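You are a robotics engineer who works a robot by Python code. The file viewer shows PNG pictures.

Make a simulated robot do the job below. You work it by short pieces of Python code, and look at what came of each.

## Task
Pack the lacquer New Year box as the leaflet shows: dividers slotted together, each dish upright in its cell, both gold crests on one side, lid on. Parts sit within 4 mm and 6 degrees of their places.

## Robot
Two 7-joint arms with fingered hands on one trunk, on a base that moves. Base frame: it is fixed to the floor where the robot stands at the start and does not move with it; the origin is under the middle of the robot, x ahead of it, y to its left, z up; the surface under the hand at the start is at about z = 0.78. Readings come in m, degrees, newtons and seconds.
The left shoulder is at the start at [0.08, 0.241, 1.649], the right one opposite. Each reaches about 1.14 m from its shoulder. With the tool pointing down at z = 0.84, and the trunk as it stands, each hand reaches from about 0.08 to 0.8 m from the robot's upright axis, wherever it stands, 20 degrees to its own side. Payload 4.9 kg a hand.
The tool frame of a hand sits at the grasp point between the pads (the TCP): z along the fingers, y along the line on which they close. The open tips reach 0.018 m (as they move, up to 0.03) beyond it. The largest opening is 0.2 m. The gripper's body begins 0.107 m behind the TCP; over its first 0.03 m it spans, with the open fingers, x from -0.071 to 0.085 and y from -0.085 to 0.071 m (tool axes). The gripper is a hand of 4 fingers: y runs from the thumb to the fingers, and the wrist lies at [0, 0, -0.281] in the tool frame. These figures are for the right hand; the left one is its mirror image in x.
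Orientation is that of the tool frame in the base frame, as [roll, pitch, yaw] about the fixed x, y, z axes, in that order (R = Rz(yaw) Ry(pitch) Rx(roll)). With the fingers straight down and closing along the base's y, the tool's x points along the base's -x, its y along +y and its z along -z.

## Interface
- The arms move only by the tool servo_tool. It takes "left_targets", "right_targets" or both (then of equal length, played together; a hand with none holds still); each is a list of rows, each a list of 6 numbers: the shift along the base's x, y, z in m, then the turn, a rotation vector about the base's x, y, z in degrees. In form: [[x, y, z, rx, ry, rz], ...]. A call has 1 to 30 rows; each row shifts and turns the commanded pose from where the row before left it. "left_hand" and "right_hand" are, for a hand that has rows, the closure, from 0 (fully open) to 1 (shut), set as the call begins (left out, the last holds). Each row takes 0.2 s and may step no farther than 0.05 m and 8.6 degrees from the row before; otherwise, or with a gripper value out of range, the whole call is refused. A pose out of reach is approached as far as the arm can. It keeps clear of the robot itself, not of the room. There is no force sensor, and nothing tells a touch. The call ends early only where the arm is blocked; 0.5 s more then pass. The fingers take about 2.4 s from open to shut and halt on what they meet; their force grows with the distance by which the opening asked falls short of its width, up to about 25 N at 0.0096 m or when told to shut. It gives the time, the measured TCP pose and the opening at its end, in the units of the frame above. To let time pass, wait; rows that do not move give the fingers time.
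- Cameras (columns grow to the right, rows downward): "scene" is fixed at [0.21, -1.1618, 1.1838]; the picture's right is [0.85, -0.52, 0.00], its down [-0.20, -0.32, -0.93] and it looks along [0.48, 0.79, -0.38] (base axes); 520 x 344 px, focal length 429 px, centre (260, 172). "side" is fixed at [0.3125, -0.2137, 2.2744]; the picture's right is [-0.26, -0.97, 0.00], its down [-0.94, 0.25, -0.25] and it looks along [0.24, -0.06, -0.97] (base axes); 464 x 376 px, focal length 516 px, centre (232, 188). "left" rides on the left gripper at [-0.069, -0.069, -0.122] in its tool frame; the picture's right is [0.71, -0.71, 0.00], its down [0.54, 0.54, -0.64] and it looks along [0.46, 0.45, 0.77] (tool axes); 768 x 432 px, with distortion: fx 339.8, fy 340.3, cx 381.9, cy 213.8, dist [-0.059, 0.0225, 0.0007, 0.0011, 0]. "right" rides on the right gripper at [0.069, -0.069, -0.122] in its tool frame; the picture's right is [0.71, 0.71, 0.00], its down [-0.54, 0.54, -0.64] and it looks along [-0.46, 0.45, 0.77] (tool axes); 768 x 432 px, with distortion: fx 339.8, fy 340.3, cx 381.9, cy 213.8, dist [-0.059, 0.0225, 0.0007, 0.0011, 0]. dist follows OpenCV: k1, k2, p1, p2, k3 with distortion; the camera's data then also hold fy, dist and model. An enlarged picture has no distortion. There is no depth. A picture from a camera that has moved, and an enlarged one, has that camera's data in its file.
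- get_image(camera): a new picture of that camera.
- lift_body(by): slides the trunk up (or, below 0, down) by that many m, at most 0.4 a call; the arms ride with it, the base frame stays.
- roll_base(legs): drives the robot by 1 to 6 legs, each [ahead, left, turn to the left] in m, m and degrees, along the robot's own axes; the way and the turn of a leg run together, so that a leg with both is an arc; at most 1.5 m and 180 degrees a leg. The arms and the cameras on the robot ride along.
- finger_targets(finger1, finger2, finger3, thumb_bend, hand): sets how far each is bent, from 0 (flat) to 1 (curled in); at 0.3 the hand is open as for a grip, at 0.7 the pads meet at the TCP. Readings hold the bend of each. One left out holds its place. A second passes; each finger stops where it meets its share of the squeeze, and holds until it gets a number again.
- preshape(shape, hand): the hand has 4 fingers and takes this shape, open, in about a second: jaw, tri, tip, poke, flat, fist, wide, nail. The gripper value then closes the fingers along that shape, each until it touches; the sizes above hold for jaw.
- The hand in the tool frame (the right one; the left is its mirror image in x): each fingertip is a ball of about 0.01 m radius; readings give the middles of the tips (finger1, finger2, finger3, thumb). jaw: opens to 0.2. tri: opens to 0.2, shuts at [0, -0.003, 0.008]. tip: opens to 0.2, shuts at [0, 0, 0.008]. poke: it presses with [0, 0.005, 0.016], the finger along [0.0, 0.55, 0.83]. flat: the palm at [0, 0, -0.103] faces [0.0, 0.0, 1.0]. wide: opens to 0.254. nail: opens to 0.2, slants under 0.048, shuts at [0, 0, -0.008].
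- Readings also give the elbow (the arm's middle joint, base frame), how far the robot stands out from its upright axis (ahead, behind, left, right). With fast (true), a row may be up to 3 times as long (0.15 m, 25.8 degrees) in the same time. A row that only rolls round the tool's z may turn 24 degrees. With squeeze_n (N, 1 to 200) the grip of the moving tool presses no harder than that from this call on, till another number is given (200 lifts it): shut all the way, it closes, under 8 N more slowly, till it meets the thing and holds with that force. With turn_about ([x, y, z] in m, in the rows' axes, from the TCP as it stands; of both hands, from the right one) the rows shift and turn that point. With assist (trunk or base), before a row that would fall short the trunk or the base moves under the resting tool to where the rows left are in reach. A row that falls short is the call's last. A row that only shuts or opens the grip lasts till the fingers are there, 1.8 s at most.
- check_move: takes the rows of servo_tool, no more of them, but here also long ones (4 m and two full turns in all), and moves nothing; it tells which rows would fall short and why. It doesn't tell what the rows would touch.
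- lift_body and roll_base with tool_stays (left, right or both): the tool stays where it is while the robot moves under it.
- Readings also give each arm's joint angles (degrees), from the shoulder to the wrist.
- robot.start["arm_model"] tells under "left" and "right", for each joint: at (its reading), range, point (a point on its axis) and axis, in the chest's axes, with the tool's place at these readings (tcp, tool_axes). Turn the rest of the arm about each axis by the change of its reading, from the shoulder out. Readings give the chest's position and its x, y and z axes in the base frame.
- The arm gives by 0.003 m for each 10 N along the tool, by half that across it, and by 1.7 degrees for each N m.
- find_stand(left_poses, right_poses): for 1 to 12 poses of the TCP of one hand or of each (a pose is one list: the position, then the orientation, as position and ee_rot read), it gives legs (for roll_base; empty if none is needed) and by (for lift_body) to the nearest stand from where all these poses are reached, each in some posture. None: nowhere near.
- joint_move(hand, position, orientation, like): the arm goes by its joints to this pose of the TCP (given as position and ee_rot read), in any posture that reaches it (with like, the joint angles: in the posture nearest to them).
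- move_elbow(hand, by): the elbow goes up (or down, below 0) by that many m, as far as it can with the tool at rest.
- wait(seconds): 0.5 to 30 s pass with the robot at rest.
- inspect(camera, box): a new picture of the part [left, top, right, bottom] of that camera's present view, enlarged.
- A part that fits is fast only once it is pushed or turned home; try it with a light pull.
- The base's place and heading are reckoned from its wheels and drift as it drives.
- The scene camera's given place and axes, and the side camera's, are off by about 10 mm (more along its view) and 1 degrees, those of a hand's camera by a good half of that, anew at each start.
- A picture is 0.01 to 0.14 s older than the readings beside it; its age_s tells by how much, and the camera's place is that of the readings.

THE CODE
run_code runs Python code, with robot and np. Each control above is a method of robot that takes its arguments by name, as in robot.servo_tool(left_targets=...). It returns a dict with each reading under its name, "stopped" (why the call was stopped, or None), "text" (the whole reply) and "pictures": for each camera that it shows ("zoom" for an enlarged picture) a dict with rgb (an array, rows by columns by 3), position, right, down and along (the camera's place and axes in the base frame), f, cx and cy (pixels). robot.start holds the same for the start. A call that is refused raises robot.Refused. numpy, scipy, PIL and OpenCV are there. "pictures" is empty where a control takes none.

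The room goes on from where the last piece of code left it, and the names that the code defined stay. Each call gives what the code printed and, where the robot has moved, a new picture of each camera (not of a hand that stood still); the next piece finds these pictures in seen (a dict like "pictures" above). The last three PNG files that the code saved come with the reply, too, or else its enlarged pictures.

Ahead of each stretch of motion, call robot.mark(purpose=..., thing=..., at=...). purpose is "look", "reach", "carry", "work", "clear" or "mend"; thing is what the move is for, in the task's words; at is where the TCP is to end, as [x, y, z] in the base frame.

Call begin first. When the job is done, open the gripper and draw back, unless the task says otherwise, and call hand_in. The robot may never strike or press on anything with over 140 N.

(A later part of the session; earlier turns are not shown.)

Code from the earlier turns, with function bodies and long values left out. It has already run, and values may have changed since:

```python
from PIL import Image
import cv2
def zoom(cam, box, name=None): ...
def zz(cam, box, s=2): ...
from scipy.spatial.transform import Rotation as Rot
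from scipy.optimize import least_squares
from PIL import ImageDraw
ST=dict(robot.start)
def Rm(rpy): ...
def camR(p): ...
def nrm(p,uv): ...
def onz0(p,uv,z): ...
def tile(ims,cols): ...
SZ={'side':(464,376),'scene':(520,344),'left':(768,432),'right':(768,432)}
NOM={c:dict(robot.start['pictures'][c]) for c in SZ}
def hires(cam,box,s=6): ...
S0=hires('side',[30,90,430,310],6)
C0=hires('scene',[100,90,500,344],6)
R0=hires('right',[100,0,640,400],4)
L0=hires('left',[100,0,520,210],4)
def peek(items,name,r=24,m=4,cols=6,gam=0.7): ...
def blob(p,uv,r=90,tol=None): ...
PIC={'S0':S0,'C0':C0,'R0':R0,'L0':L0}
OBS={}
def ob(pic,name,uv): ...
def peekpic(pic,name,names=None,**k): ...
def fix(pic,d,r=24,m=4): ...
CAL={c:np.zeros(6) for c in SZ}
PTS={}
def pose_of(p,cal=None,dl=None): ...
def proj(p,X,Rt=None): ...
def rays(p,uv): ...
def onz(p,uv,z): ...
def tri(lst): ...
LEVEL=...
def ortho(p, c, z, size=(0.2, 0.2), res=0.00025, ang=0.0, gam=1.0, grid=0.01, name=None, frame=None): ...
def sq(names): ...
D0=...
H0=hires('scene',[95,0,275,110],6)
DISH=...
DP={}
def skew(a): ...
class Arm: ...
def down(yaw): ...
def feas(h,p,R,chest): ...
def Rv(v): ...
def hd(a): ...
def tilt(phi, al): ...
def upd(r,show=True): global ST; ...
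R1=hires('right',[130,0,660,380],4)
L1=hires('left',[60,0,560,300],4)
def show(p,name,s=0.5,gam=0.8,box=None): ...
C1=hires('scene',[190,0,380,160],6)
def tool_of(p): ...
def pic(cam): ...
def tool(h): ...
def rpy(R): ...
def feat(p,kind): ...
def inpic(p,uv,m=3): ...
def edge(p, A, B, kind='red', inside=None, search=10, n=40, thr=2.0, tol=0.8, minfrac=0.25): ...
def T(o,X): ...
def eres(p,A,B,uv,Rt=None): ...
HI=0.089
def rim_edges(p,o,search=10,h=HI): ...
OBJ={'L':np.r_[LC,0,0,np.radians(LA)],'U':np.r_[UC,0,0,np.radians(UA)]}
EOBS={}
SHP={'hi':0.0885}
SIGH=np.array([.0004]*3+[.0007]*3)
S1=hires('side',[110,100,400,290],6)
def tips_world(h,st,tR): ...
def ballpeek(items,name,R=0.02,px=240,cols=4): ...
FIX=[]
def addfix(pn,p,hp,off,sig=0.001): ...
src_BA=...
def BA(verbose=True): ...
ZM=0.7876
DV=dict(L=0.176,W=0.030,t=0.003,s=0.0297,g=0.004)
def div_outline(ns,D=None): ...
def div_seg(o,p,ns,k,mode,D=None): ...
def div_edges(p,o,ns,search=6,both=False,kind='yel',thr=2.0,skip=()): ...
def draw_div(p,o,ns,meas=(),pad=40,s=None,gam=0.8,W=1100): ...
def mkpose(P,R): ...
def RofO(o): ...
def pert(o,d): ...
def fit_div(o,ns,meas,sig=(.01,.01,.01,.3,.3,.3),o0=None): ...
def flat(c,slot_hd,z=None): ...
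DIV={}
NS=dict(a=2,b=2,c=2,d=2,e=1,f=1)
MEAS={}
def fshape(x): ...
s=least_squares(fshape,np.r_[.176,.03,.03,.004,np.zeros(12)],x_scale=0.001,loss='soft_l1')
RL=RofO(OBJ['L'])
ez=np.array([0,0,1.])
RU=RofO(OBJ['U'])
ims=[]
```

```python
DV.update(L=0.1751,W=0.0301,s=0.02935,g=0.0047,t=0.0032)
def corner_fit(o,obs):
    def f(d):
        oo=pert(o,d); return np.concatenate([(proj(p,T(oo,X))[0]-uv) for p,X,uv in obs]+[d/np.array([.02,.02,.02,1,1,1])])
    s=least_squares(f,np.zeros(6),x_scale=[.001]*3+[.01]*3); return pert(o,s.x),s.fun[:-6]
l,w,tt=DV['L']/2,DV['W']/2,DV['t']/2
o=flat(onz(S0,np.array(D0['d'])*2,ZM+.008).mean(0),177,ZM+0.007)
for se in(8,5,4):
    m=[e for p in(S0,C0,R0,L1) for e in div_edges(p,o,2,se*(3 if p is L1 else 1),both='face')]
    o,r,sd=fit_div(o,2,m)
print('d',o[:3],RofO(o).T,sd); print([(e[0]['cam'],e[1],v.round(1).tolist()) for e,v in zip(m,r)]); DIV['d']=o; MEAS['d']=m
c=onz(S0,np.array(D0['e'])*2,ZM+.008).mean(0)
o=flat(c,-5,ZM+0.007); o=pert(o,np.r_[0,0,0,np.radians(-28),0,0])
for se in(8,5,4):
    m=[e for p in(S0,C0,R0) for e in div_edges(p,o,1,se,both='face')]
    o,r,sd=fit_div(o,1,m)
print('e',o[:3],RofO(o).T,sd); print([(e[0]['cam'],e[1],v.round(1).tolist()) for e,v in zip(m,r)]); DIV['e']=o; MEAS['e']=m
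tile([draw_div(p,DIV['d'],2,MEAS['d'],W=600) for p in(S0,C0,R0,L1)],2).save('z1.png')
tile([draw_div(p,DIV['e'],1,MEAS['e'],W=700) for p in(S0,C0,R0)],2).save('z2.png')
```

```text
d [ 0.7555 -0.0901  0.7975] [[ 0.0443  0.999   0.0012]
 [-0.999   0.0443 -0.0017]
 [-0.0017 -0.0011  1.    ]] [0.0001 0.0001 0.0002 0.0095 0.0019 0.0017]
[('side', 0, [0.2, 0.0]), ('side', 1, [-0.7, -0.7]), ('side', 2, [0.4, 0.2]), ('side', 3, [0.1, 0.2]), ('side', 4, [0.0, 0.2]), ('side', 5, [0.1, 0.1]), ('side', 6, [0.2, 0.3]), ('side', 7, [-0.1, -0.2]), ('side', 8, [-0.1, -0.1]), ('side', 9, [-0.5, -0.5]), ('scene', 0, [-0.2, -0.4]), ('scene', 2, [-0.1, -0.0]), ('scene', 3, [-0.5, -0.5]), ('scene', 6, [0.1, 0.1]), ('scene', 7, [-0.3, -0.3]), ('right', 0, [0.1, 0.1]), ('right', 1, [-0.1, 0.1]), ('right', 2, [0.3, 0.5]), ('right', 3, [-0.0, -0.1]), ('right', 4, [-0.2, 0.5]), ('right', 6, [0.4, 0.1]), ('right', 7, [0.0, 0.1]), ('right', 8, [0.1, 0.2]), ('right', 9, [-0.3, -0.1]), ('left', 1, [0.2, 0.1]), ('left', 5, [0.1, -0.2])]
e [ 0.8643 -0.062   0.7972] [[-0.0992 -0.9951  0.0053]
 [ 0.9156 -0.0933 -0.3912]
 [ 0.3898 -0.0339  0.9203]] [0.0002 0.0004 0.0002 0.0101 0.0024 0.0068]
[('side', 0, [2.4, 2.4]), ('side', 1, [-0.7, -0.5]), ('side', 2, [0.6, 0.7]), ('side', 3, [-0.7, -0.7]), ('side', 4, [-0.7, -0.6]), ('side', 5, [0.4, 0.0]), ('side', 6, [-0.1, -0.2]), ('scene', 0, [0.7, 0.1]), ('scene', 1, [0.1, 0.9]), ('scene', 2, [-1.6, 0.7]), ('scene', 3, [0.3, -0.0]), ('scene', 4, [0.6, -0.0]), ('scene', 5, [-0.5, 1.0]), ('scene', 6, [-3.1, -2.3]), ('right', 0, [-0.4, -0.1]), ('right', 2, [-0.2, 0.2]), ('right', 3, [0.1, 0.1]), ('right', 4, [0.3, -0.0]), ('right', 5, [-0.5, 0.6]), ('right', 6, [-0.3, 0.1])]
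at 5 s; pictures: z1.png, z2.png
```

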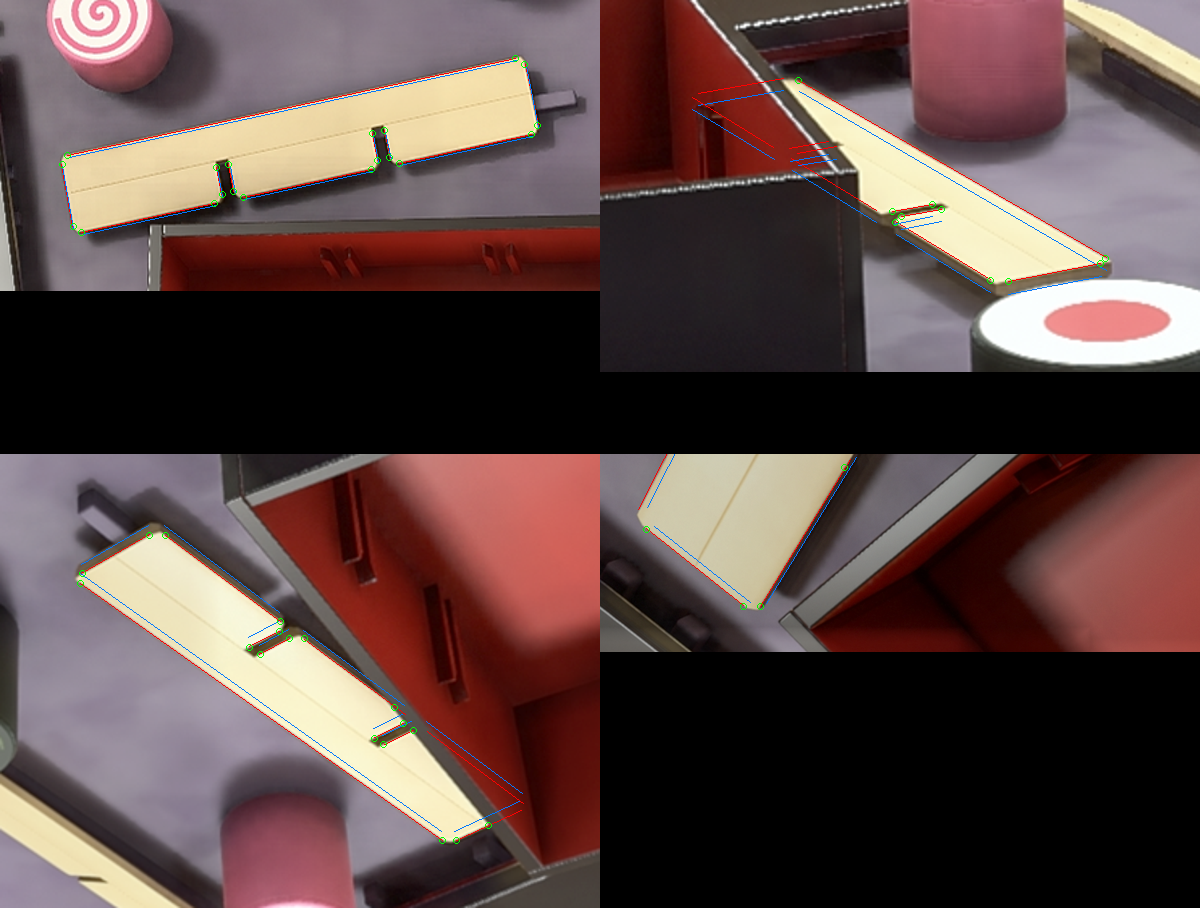

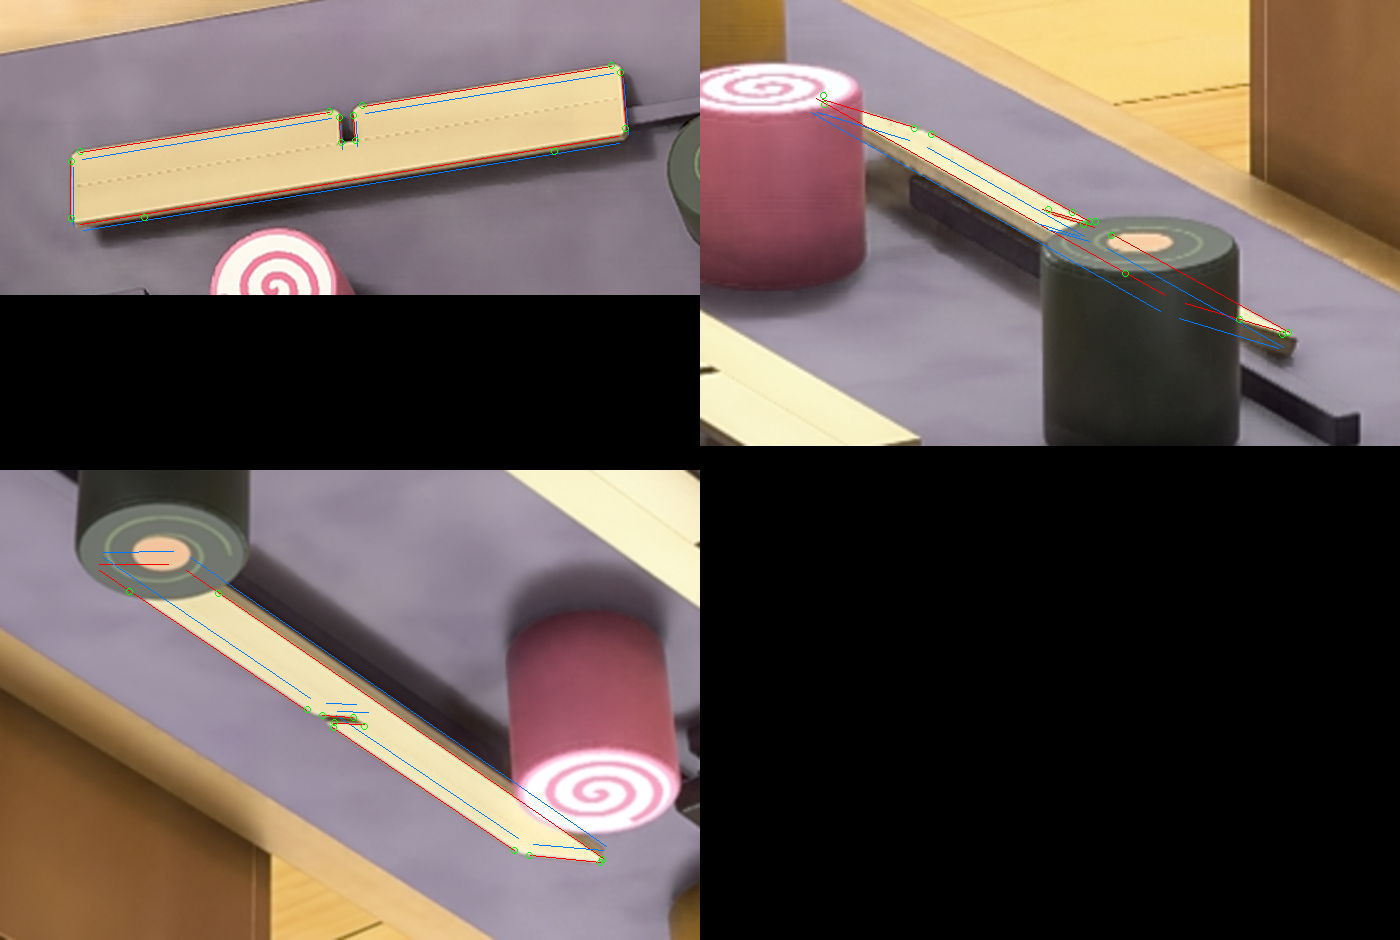

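```python
from scipy.spatial.transform import Slerp
ZM=0.788
DR=dict(roe=.023,yellow=.021,pink=.019,kelp=.018,lotus=.021,peas=.023,chest=.023,beans=.023,carrot=.021,G1=.028,G2=.028,R1=.028,R2=.028)
DH={n:0.036 for n in DR}; DH['kelp']=0.040
for n,uv in DISH.items(): DP[n]=onz(S0,np.array(uv)*2,ZM+DH[n])[0]
lidc=PTS['lidc']; e=PTS['lidFL']-PTS['lidNL']; OBJ['lid']=np.r_[lidc,0,0,np.arctan2(e[1],e[0])]
def sdbox(X,c,R,h):
    q=np.abs((X-c)@R)-h; return np.linalg.norm(np.maximum(q,0),axis=1)+np.minimum(q.max(1),0)
def sdcyl(X,top,r,h):
    q=np.c_[np.linalg.norm(X[:,:2]-top[:2],axis=1)-r,np.abs(X[:,2]-top[2]+h/2)-h/2]; return np.linalg.norm(np.maximum(q,0),axis=1)+np.minimum(q.max(1),0)
RT=Rv([0,0,-5]); EXTRA={}
def world(X):
    d={'mat':X[:,2]-ZM}
    for o in('L','U'):
        if o not in OBJ: continue
        R=RofO(OBJ[o]); c=OBJ[o][:3]-[0,0,0.029]; v=[sdbox(X,c-[0,0,.0265],R,np.array([.093,.093,.0025]))]
        for s in(1,-1): v+=[sdbox(X,c+s*0.0905*R[:,0],R,np.array([.0025,.093,.029])),sdbox(X,c+s*0.0905*R[:,1],R,np.array([.093,.0025,.029]))]
        d[o]=np.min(v,0)
    d['lid']=sdbox(X,OBJ['lid'][:3]-[0,0,.007],RofO(OBJ['lid']),np.array([.093,.093,.007]))
    for n in DP: d[n]=sdcyl(X,DP[n],DR[n],DH[n])
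    o=np.array([0.957,-0.008,0.])
    d['ledge']=sdbox(X,o+RT@[0.1,-0.42,0.82],RT,np.array([.1,.42,.041]))
    Rl=RT@Rv([0,30,0]); d['leaflet']=sdbox(X,o+RT@[0.003,-0.215,0.862]+Rl@[0.01,0,0.15],Rl,np.array([.01,.215,.15]))
    d['house']=sdbox(X,np.array([0.905,-0.571,0.])+RT@[0.1,-0.13,1.0],RT,np.array([.1,.13,.05]))
    for n,(c,R,h) in EXTRA.items(): d[n]=sdbox(X,c,R,h)
    return d
def finger_line(r,z,side=False):
    if side: return [(0.055,-0.107,.0135),(0.055+(r-.055)*.52,-0.107+(z+.107)*.48,.0145),(0.055+(r-.055)*.84,-0.107+(z+.107)*.8,.0125),(r,z,.0125)]
    rm=np.interp(r,[.01,.035,.11],[.045,.060,.094]); return [(0.055,-0.107,.0135),(rm,z-0.058,.0145),(r+0.003,z-0.022,.0125),(r+0.0015,z,.0115)]
def hand_spheres(h,opening,shape='tip',tz=0.012):
    S=[]; lab=[]
    for i,dv in enumerate([(1,0),(0,1),(-1,0),(0,-1)]):
        if i%2==0 and shape in('tip','nail'): ln=finger_line(.146 if shape=='nail' else .142,-.013 if shape=='nail' else -.010,True)
        else: ln=finger_line(opening/2+0.01,tz)
        ln=np.array(ln)
        for a,b in zip(ln[:-1],ln[1:]):
            for s in np.linspace(0,1,6):
                r,z,rad=a+(b-a)*s; S.append([dv[0]*r,dv[1]*r,z,rad]); lab.append('f%d'%i)
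        S.append([dv[0]*.05,dv[1]*.05,-.125,.022]); lab.append('palm')
    sx=1 if h=='right' else -1
    S+=[[0,0,-.15,.047],[sx*.074,-.074,-.13,.018],[0,0,-.21,.04],[0,0,-.281,.05]]; lab+=['palm','cam','wrist','wrist']
    return np.array(S),lab
def clear(h,poses,opening,shape='tip',ignore=(),tz=0.012,top=4):
    S,lab=hand_spheres(h,opening,shape,tz); best={}
    for i,(p,R) in enumerate(poses):
        d=world(S[:,:3]@R.T+p)
        for n,v in d.items():
            if n in ignore: continue
            v=v-S[:,3]; j=v.argmin()
            if n not in best or v[j]<best[n][0]: best[n]=(v[j],lab[j],i)
    return [(n,round(v[0]*1000,1),v[1],v[2]) for n,v in sorted(best.items(),key=lambda kv:kv[1][0])[:top]]
def hand_gap(pl,pr,ol,orr,sl='tip',sr='nail'):
    A,la=hand_spheres('left',ol,sl); B,lb=hand_spheres('right',orr,sr)
    D=np.linalg.norm((A[:,:3]@pl[1].T+pl[0])[:,None]-(B[:,:3]@pr[1].T+pr[0])[None],axis=2)-A[:,3][:,None]-B[:,3][None]
    i,j=np.unravel_index(D.argmin(),D.shape); return round(D.min()*1000,1),la[i],lb[j]
CMD={h:tool(h) for h in('left','right')}
def plan(start,vias,v=0.035,w=7.5,blend=0.04,n=None,vend=None,v0=None):
    # vias: list of (p,R); returns poses, one per row; corners rounded, eased at both ends
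    P=[np.array(start[0],float)]+[np.array(a[0],float) for a in vias]; Rs=[start[1]]+[a[1] for a in vias]
    rv=[Rot.from_matrix(Rs[i+1]@Rs[i].T).as_rotvec() for i in range(len(vias))]
    seg=np.array([max(np.linalg.norm(P[i+1]-P[i]),np.degrees(np.linalg.norm(rv[i]))/w*v,1e-6) for i in range(len(vias))]); cum=np.r_[0,np.cumsum(seg)]
    bl=[0]+[min(blend if np.isscalar(blend) else blend[i-1],seg[i-1]*.5,seg[i]*.5) for i in range(1,len(vias))]+[0]
    def ramp(x,b): return np.where(x<=-b,0,np.where(x>=b,x,(x+b)**2/(4*max(b,1e-9))))
    s=np.linspace(0,cum[-1],1200); U=np.array([(ramp(s-cum[i],bl[i])-ramp(s-cum[i+1],bl[i+1]))/seg[i] for i in range(len(vias))]).T
    pos=P[0]+U@np.diff(np.array(P),axis=0); Rr=Rot.from_matrix(Rs[0])
    for i in range(len(vias)): Rr=Rot.from_rotvec(U[:,i:i+1]*rv[i])*Rr
    ds=np.maximum(np.linalg.norm(np.diff(pos,axis=0),axis=1),np.degrees((Rr[1:]*Rr[:-1].inv()).magnitude())/w*v)+1e-12
    c=np.r_[0,np.cumsum(ds)]; mid=(c[1:]+c[:-1])/2; acc=0.014
    v0=0.004 if v0 is None else v0; vend=0.003 if vend is None else vend
    vel=np.minimum(v,np.minimum(np.sqrt(v0**2+2*acc*mid),np.sqrt(vend**2+2*acc*0.6*(c[-1]-mid))))
    t=np.r_[0,np.cumsum(ds/vel)]; N=max(int(np.ceil(t[-1])),n or 1)
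    out=[]
    for tt in np.linspace(0,t[-1],N+1)[1:]:
        x=np.interp(tt,t,np.arange(len(t))); i=min(int(x),len(t)-2); a=x-i
        out.append((pos[i]*(1-a)+pos[i+1]*a,(Rot.from_rotvec((Rr[i+1]*Rr[i].inv()).as_rotvec()*a)*Rr[i]).as_matrix()))
    out[-1]=(P[-1],Rs[-1]); return out
def rows_of(start,poses):
    out=[]; p0,R0_=start
    for p,R in poses: out.append(np.r_[p-p0,np.degrees(Rot.from_matrix(R@R0_.T).as_rotvec())].round(6).tolist()); p0,R0_=p,R
    return out
def run(left=None,right=None,lh=None,rh=None,check=False,**kw):
    tr={h:list(v) for h,v in(('left',left),('right',right)) if v is not None}; N=max(len(v) for v in tr.values())
    for h in tr: tr[h]+= [tr[h][-1]]*(N-len(tr[h]))
    if check:
        k=max(1,int(np.ceil(N/30))); idx=list(range(N-1,-1,-k))[::-1]
        r=robot.check_move(**{h+'_targets':rows_of(CMD[h],[tr[h][i] for i in idx]) for h in tr}); print(r['text']); return r
    for i in range(0,N,30):
        a={h+'_targets':rows_of(CMD[h],tr[h][i:i+30]) for h in tr}
        if i==0:
            if lh is not None: a['left_hand']=float(lh)
            if rh is not None: a['right_hand']=float(rh)
        r=upd(robot.servo_tool(**a,**kw))
        for h in tr: CMD[h]=tr[h][min(i+30,N)-1]
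        if r.get('stopped'):
            print(r['text'])
            for h in tr: CMD[h]=tool(h)
            break
    for h in tr: status(h)
    return r
def status(h):
    t,R=tool(h); p,Rc=CMD[h]
    print(h,'t=%.1f'%ST['time'],t,'err mm',((t-p)*1000).round(1),'deg',np.degrees(Rot.from_matrix(R@Rc.T).as_rotvec()).round(2),'open',ST[h+'_opening'],'q',ST[h+'_joint angles'],'chest z',ST['chest position'][2])
    print('   tips',ST[h+'_fingertips'],ST[h+'_bend'])
def hold(h,n=1): return [CMD[h]]*n
oa=DIV['a']; Ra=RofO(oa); pa=T(oa,[-0.042,0,0])[0]; ya=np.degrees(np.arctan2(Ra[1,1],Ra[0,1])); print(pa,ya)
tr=plan(CMD['right'],[(np.r_[pa[:2],0.90],down(ya)),(np.r_[pa[:2],0.825],down(ya))],blend=0.04)
print(len(tr),clear('right',tr,0.1,'nail')); run(right=tr,check=True)
```

```text
[ 0.6966 -0.7367  0.7898] 75.20958681498107
11 [('mat', np.float64(13.5), 'f1', 10), ('U', np.float64(35.0), 'f1', 10), ('ledge', np.float64(39.5), 'f2', 8), ('house', np.float64(57.5), 'f2', 6)]
every row is in reach
right fingertips at the last pose, as now bent (base frame): [[0.555, -0.7, 0.839], [0.724, -0.631, 0.818], [0.837, -0.774, 0.84], [0.668, -0.843, 0.818]]
at 5 s; pictures: scene, side
```

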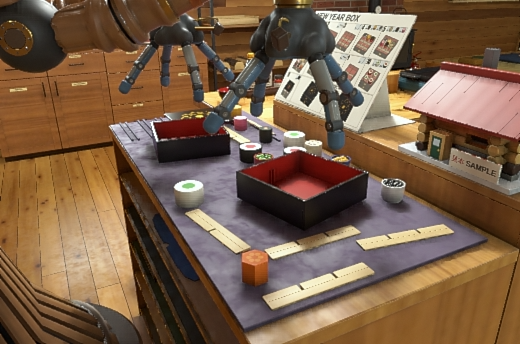

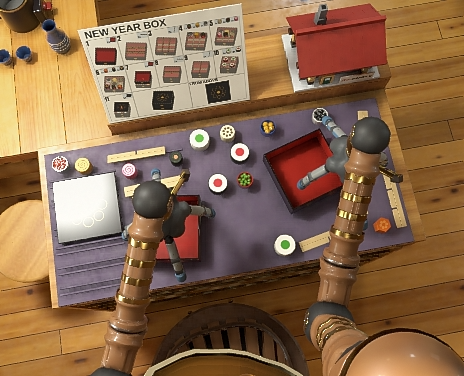

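```python
robot.mark(purpose='reach',thing='first divider',at=[pa[0],pa[1],0.80])
tr=plan(CMD['right'],[(np.r_[pa[:2],0.90],down(ya)),(np.r_[pa[:2],0.828],down(ya))],blend=0.04,n=12)
r=run(right=tr,rh=0.8)
def box_about(cam,X,w,h):
    p=NOM[cam]|{'cam':cam} if cam in('side','scene') else pic(cam)
    u,v=proj(p,X)[0]; W,H=SZ[cam]; x0=int(np.clip(u-w/2,0,W-w)); y0=int(np.clip(v-h/2,0,H-h)); return [x0,y0,x0+w,y0+h]
C2=hires('scene',box_about('scene',CMD['right'][0]+[0,0,0.02],150,110),6); show(C2,'z1.png',1.2,0.7)
R2=hires('right',[150,0,620,400],3); show(R2,'z2.png',0.8)
```

```text
right t=9.1 [ 0.6975 -0.7372  0.8311] err mm [ 0.9 -0.5  3.1] deg [ 0.02 -0.01  0.18] open 0.0388 q [29.2, 23.3, 8.7, 64.1, -3.3, -87.1, -112.5] chest z 1.5699
   tips [[0.1412, -0.001, -0.0103], [0.0004, 0.0276, -0.0079], [-0.1448, -0.0001, -0.0127], [0.0002, -0.0296, -0.0079]] [0.0, 0.68, 0.0, 0.57]
at 9 s; pictures: scene, right, side, z1.png, z2.png
```

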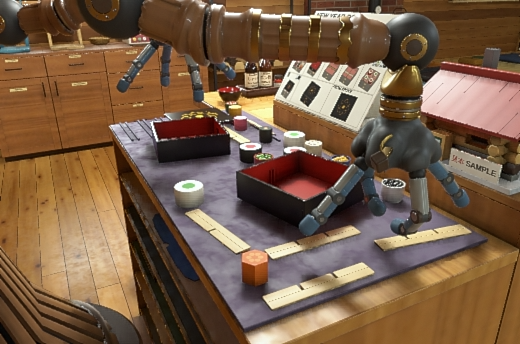

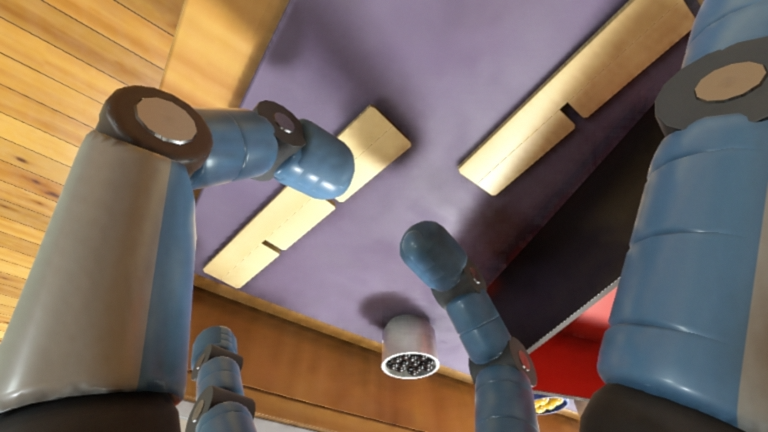

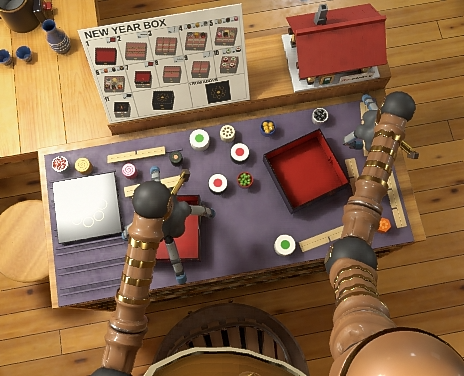

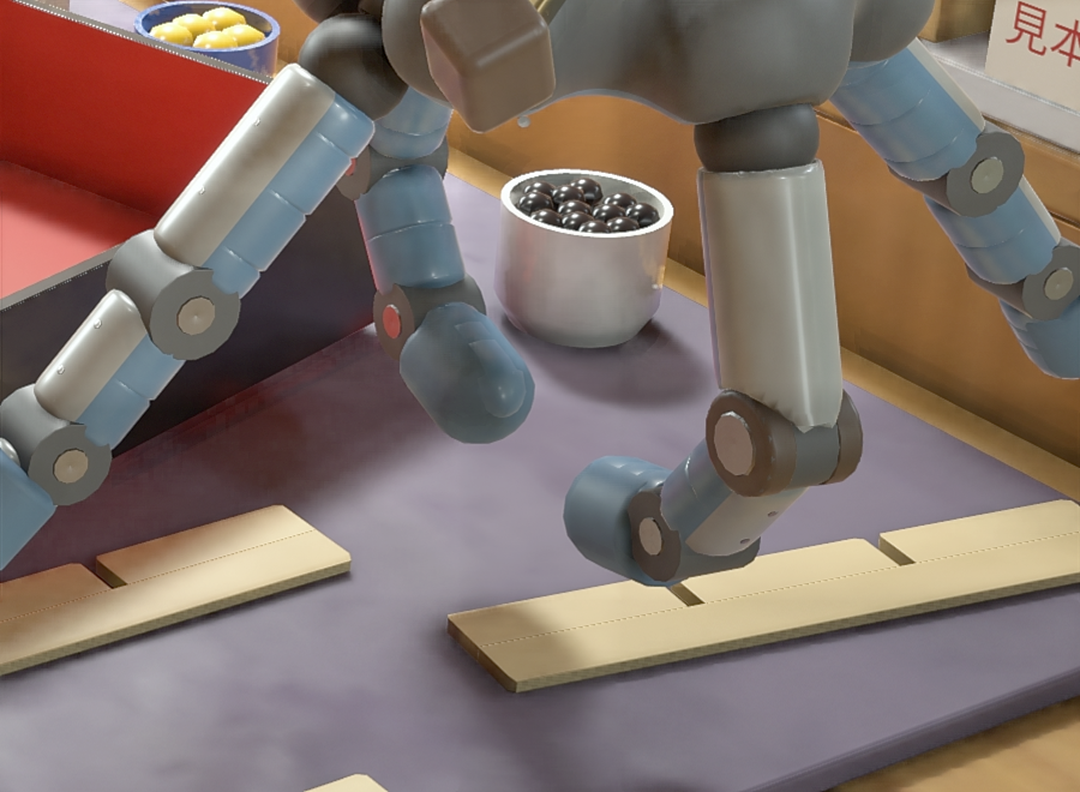

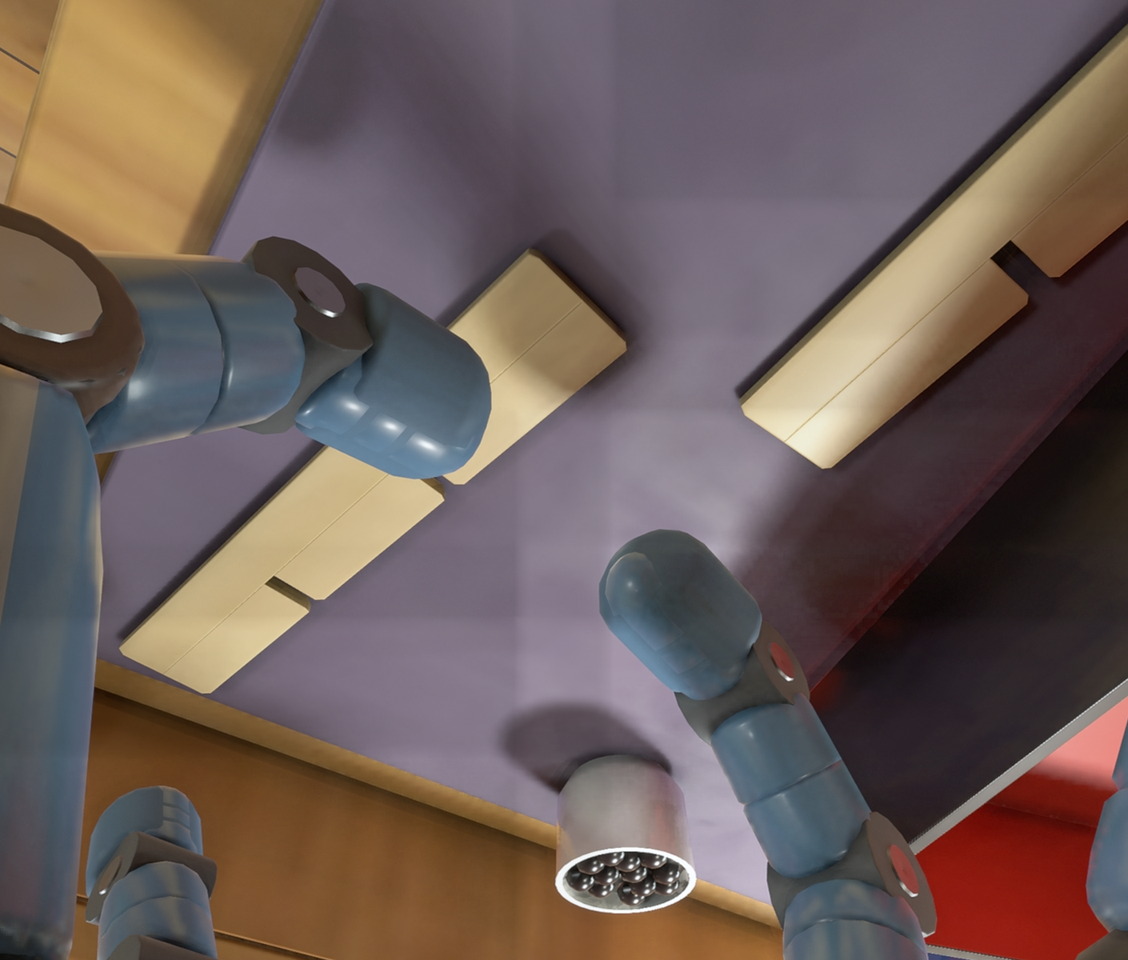

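```python
R2['sig']=1.5
for k in 'ab':
    o=DIV[k]
    for se in(16,6):
        m=div_edges(R2,o,2,se,both='face'); o,r,sd=fit_div(o,2,m,(.01,.01,.0003,.001,.001,.1),DIV[k])
    print(k,(o[:3]-DIV[k][:3])*1000,np.degrees(o[3:]-DIV[k][3:]),[(e[1],v.round(1).tolist()) for e,v in zip(m,r)])
t,R=tool('right')
ortho(C2,None,None,(0.2,0.14),0.0002,gam=0.7,frame=(t+[0,0,0.03],-R[:,1],ez),name='z1.png')
ortho(R2,None,None,(0.2,0.14),0.0002,gam=0.7,frame=(t+[0,0,0.03],-R[:,1],ez),name='z2.png')
```

```text
a [0. 0. 0.] [0. 0. 0.] []
b [ 0.4632 -0.0444  0.4051] [ 0.0028 -0.0107  0.0174] [(0, [0.3, 0.6]), (1, [1.7, 1.8]), (4, [-0.3, -0.2]), (5, [-0.2, -0.2]), (8, [-0.2, -0.5]), (9, [-0.4, -0.2])]
at 9 s; pictures: z1.png, z2.png
```

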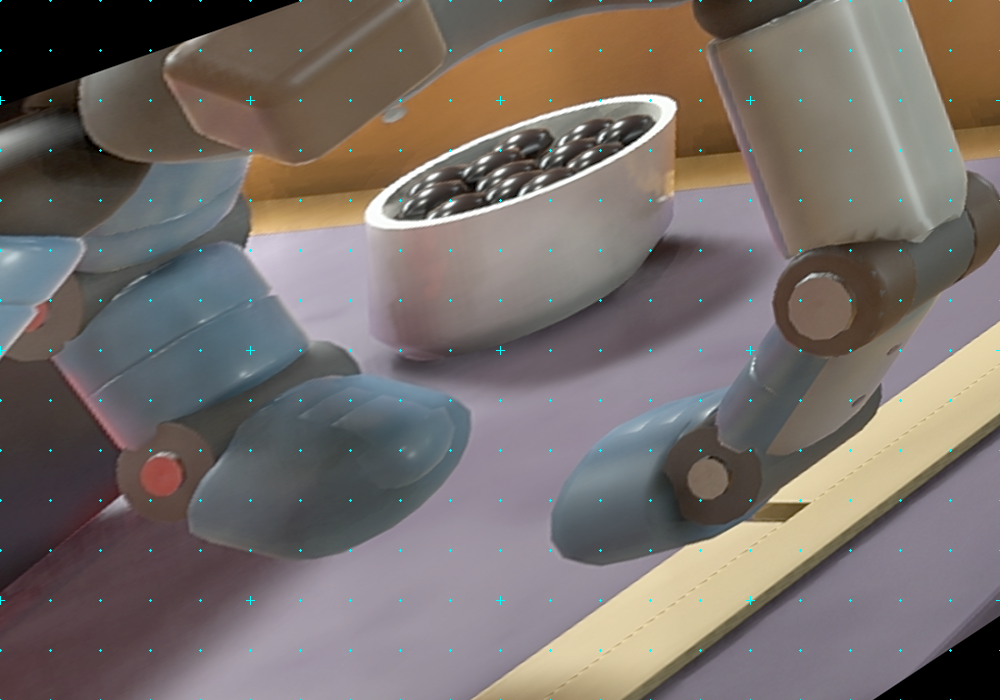

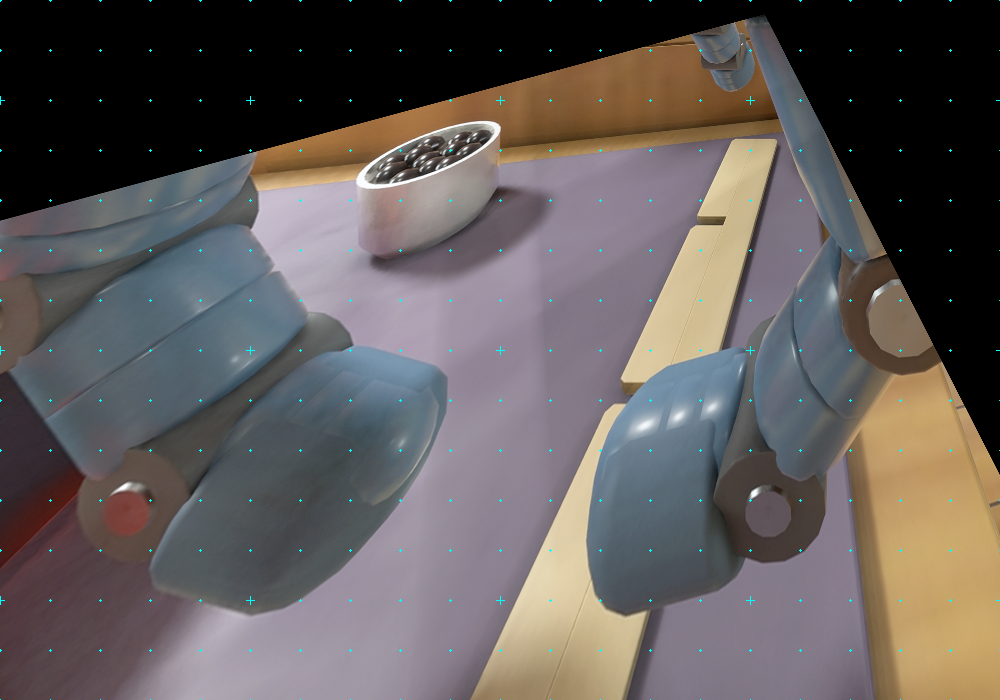

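```python
draw_div(R2,DIV['a'],2,[],pad=120,W=900).save('z1.png'); draw_div(C2,DIV['a'],2,[],pad=60,W=900).save('z2.png')
print(DIV['a'],div_edges(R2,DIV['a'],2,16,both='face'))
```

```text
[ 0.7372 -0.7475  0.7898  0.0001  0.0006 -0.2581] []
at 9 s; pictures: z1.png, z2.png
```

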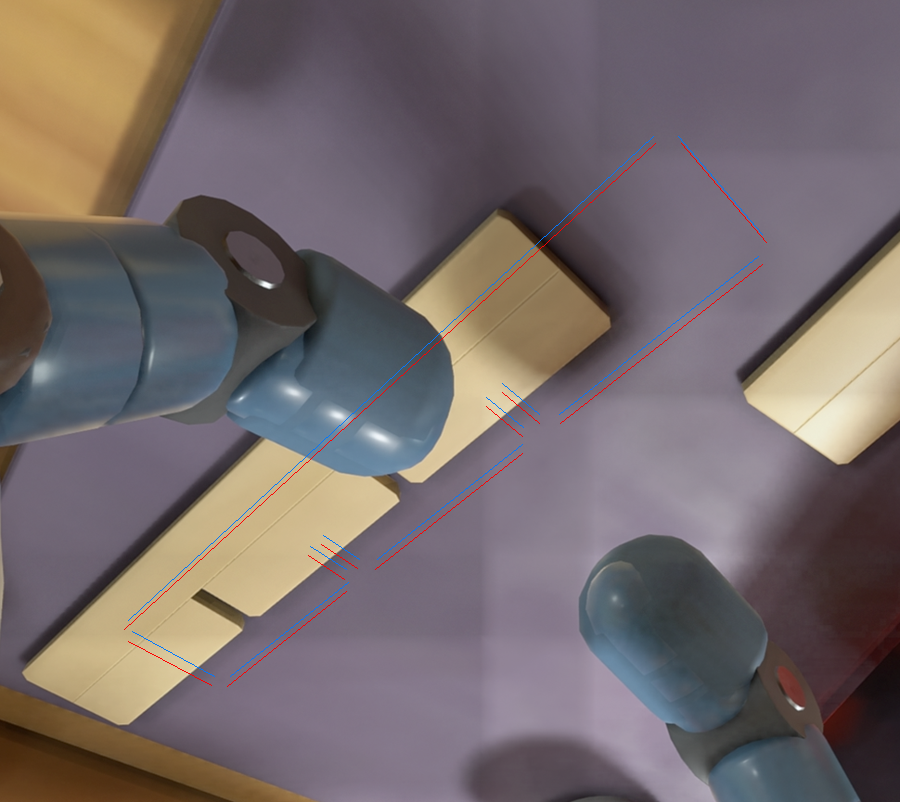

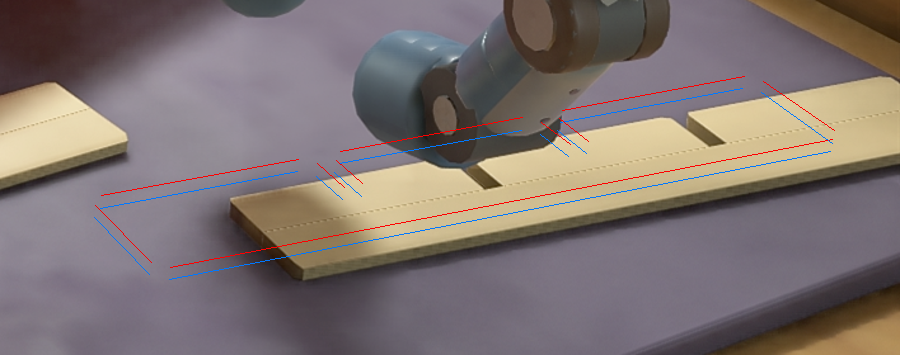

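```python
old=DIV['a'].copy()
o,res=corner_fit(old,[(R2,[-l+.0006,-w+.0006,tt],np.array([532,250])/0.8),(R2,[-l+.0006,w-.0006,tt],np.array([626,345])/0.8),(R2,[l-.0006,w-.0006,tt],np.array([209,692])/0.8),(R2,[l-.0006,-w+.0006,tt],np.array([121,650])/0.8)])
o=flat(o[:2],np.degrees(np.arctan2(RofO(o)[1,1],RofO(o)[0,1])),0.7897); o0=o
for se in(14,6):
    m=[e for p in(R2,C2) for e in div_edges(p,o,2,se,both='face')]; o,r,sd=fit_div(o,2,m,(.01,.01,.0005,.001,.001,.1),o0)
print(o[:3],(o[:3]-old[:3])*1000,np.degrees(o[3:]),[(e[0]['cam'],e[1],v.round(1).tolist()) for e,v in zip(m,r)]); DIV['a']=o
def diffpic(cam,ref,name):
    a=pic(cam)['rgb'].astype(float); b=ref.astype(float); a*=b.mean()/a.mean()
    d=np.clip(np.abs(cv2.GaussianBlur(a-b,(0,0),0.7)).max(2)*3,0,255).astype(np.uint8); Image.fromarray(d).resize((d.shape[1]*2,d.shape[0]*2)).save(name)
diffpic('side',robot.start['pictures']['side']['rgb'],'z1.png');diffpic('scene',robot.start['pictures']['scene']['rgb'],'z2.png')
draw_div(R2,o,2,m,pad=60,W=800).save('z3.png')
```

```text
[ 0.7635 -0.7639  0.7893] [ 26.2943 -16.4995  -0.4977] [  0.0027  -0.0081 -14.8411] [('right', 0, [1.4, 1.1]), ('right', 2, [0.7, 0.8]), ('right', 3, [-0.0, -0.1]), ('right', 4, [-0.1, -0.1]), ('right', 5, [-0.1, -0.2]), ('right', 7, [3.5, 3.4]), ('scene', 0, [-0.3, -0.0]), ('scene', 2, [-0.9, -1.0]), ('scene', 3, [-0.4, -0.2]), ('scene', 4, [-0.2, -0.2]), ('scene', 5, [-0.2, -0.2]), ('scene', 6, [-0.5, -1.0]), ('scene', 7, [-0.5, -0.7]), ('scene', 8, [-0.1, -0.0]), ('scene', 9, [-0.1, -0.3])]
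at 9 s; pictures: z1.png, z2.png, z3.png
```

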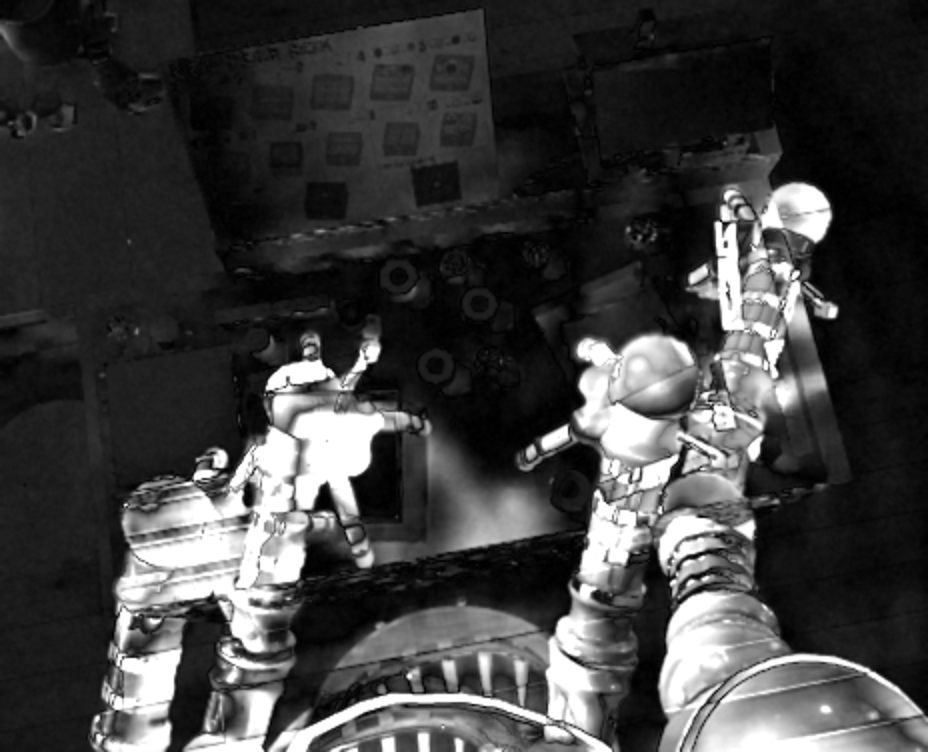

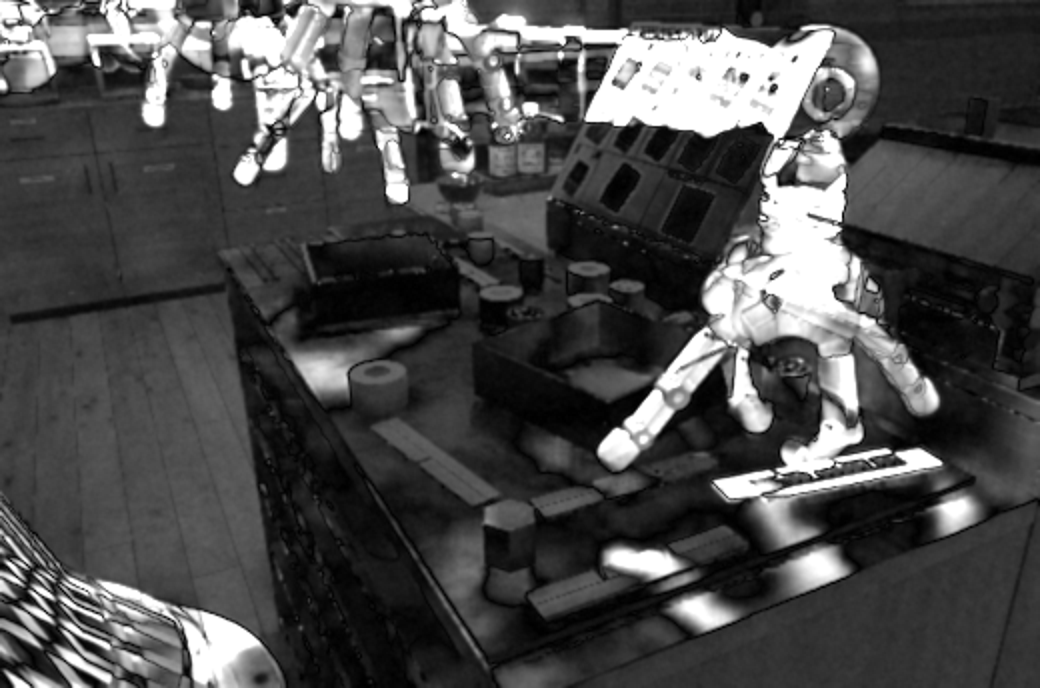

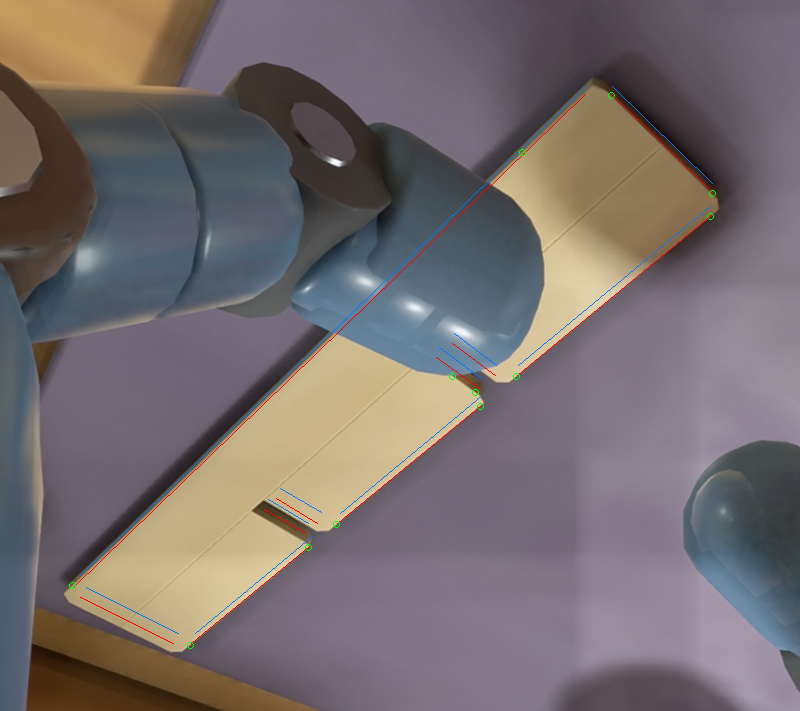

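```python
C2=hires('scene',[330,170,490,270],6)
o0=o
for se in(16,6):
    m=[e for p in(R2,C2) for e in div_edges(p,o,2,se,both='face')]; o,r,sd=fit_div(o,2,m,(.01,.01,.005,.1,.1,.1),o0)
print(o[:3],np.degrees(o[3:]),[(e[0]['cam'],e[1],v.round(1).tolist()) for e,v in zip(m,r)])
draw_div(R2,o,2,m,pad=60,W=800).save('z1.png');draw_div(C2,o,2,m,pad=60,W=1100).save('z2.png')
print(pic('right')['position'],R2['position'])
```

```text
[ 0.7636 -0.7639  0.7892] [  0.2693  -0.094  -14.8669] [('right', 0, [1.2, 1.1]), ('right', 2, [0.9, 0.5]), ('right', 3, [0.1, -0.0]), ('right', 4, [-0.0, -0.1]), ('right', 5, [-0.0, -0.2]), ('right', 7, [3.4, 3.2]), ('scene', 0, [-0.9, -0.2]), ('scene', 1, [0.2, 0.0]), ('scene', 2, [-0.6, -1.1]), ('scene', 3, [-0.6, -0.2]), ('scene', 4, [-0.2, -0.2]), ('scene', 5, [-0.2, -0.0]), ('scene', 6, [-0.4, -1.0]), ('scene', 7, [-0.4, -0.8]), ('scene', 8, [-0.1, -0.3]), ('scene', 9, [-0.2, -0.4])]
[ 0.6133 -0.7866  0.9531] [ 0.6133 -0.7866  0.9531]
at 9 s; pictures: z1.png, z2.png
```

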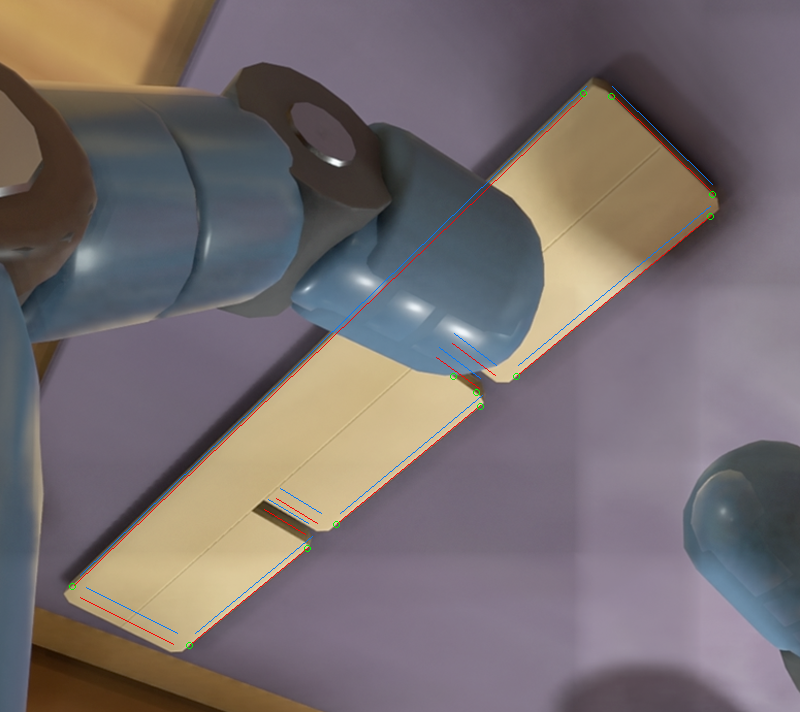

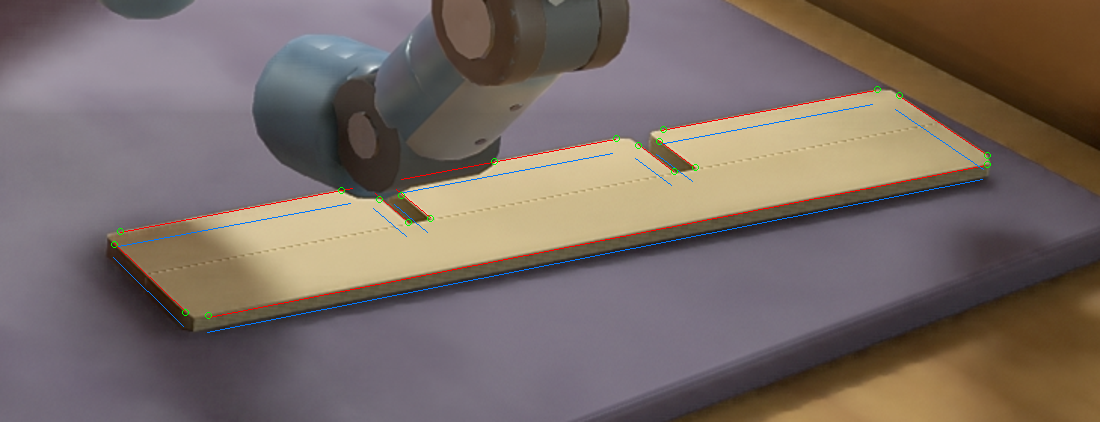

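```python
m=div_edges(C2,o,2,5,both='face'); oa,r,sd=fit_div(o,2,m,(.01,.01,.0002,.001,.001,.1),flat(o[:2],75.15,0.7897)); DIV['a']=oa; print(oa)
def fit_cam(p,segs):
    def f(d):
        Rt=pose_of(p,None,d); return np.concatenate([eres(p,A,B,uv,Rt) for A,B,uv in segs]+[d/np.array([.01]*3+[.03]*3)])
    s=least_squares(f,np.zeros(6),x_scale=[.001]*3+[.003]*3,loss='soft_l1'); return s.x,s.fun[:-6],np.sqrt(np.diag(np.linalg.inv(s.jac.T@s.jac)))
R2.pop('dl',None)
for se in(14,14,6):
    segs=[]
    for k in 'ab':
        for p,kk,mode,uv in div_edges(R2,DIV[k],2,se,both='face'):
            A,B=div_seg(DIV[k],p,2,kk,mode); segs.append((T(DIV[k],A)[0],T(DIV[k],B)[0],uv))
    for A,B,uv in rim_edges(R2,OBJ['U'],se,0.088): segs.append((T(OBJ['U'],A)[0],T(OBJ['U'],B)[0],uv))
    d,r,sd=fit_cam(R2,segs); R2['dl']=d
    print(d[:3]*1000,np.degrees(d[3:]),sd,r.round(1))
draw_div(R2,oa,2,[],pad=60,W=800).save('z1.png')
Rf=pic('right'); Rf['dl']=np.zeros(6); draw_div(Rf,oa,2,[],pad=30,s=3.5).save('z2.png')
```

```text
[ 0.7627 -0.7643  0.7897 -0.0001 -0.0004 -0.2601]
[ 0.6678  0.5974 -0.8842] [-0.0495  0.3321  0.0652] [0.0003 0.0002 0.0003 0.0011 0.0015 0.001 ] [-0.2 -0.3  0.  -0.3 -0.4 -0.6 -0.1 -0.2 -0.1 -0.1 -0.1  0.1  0.3  0.1  0.2  0.   0.1 -0.  -0.1  1.   1.   1.1 -0.4 -0.   0.1  0.7  0.1 -0.4 -0.3 -0.1 -0.1
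 -0.1 -0.2 -0.2]
[ 0.6244  0.5306 -0.9458] [-0.022   0.3175  0.0593] [0.0003 0.0004 0.0004 0.0021 0.0019 0.001 ] [-0.2 -0.2 -0.  -0.3 -0.4 -0.7 -0.1 -0.1 -0.1 -0.1 -0.   0.1  0.3 -0.1  0.2  0.   0.1 -0.   0.1  0.9  1.1  1.1 -0.3 -0.1  0.   0.6  0.  -0.3 -0.3 -0.   0.1
 -0.1]
[ 0.6718  0.58   -0.8956] [-0.0449  0.3313  0.0665] [0.0003 0.0002 0.0003 0.0011 0.0014 0.0009] [-0.1 -0.3 -0.  -0.3 -0.3 -0.6 -0.1 -0.1 -0.1 -0.2 -0.1  0.   0.3 -0.1  0.2  0.   0.1 -0.1 -0.2  1.   1.1  1.1 -0.1 -0.   0.1  0.7  0.1 -0.3 -0.3 -0.2 -0.1
 -0.2 -0.2 -0.2]
at 9 s; pictures: z1.png, z2.png
```

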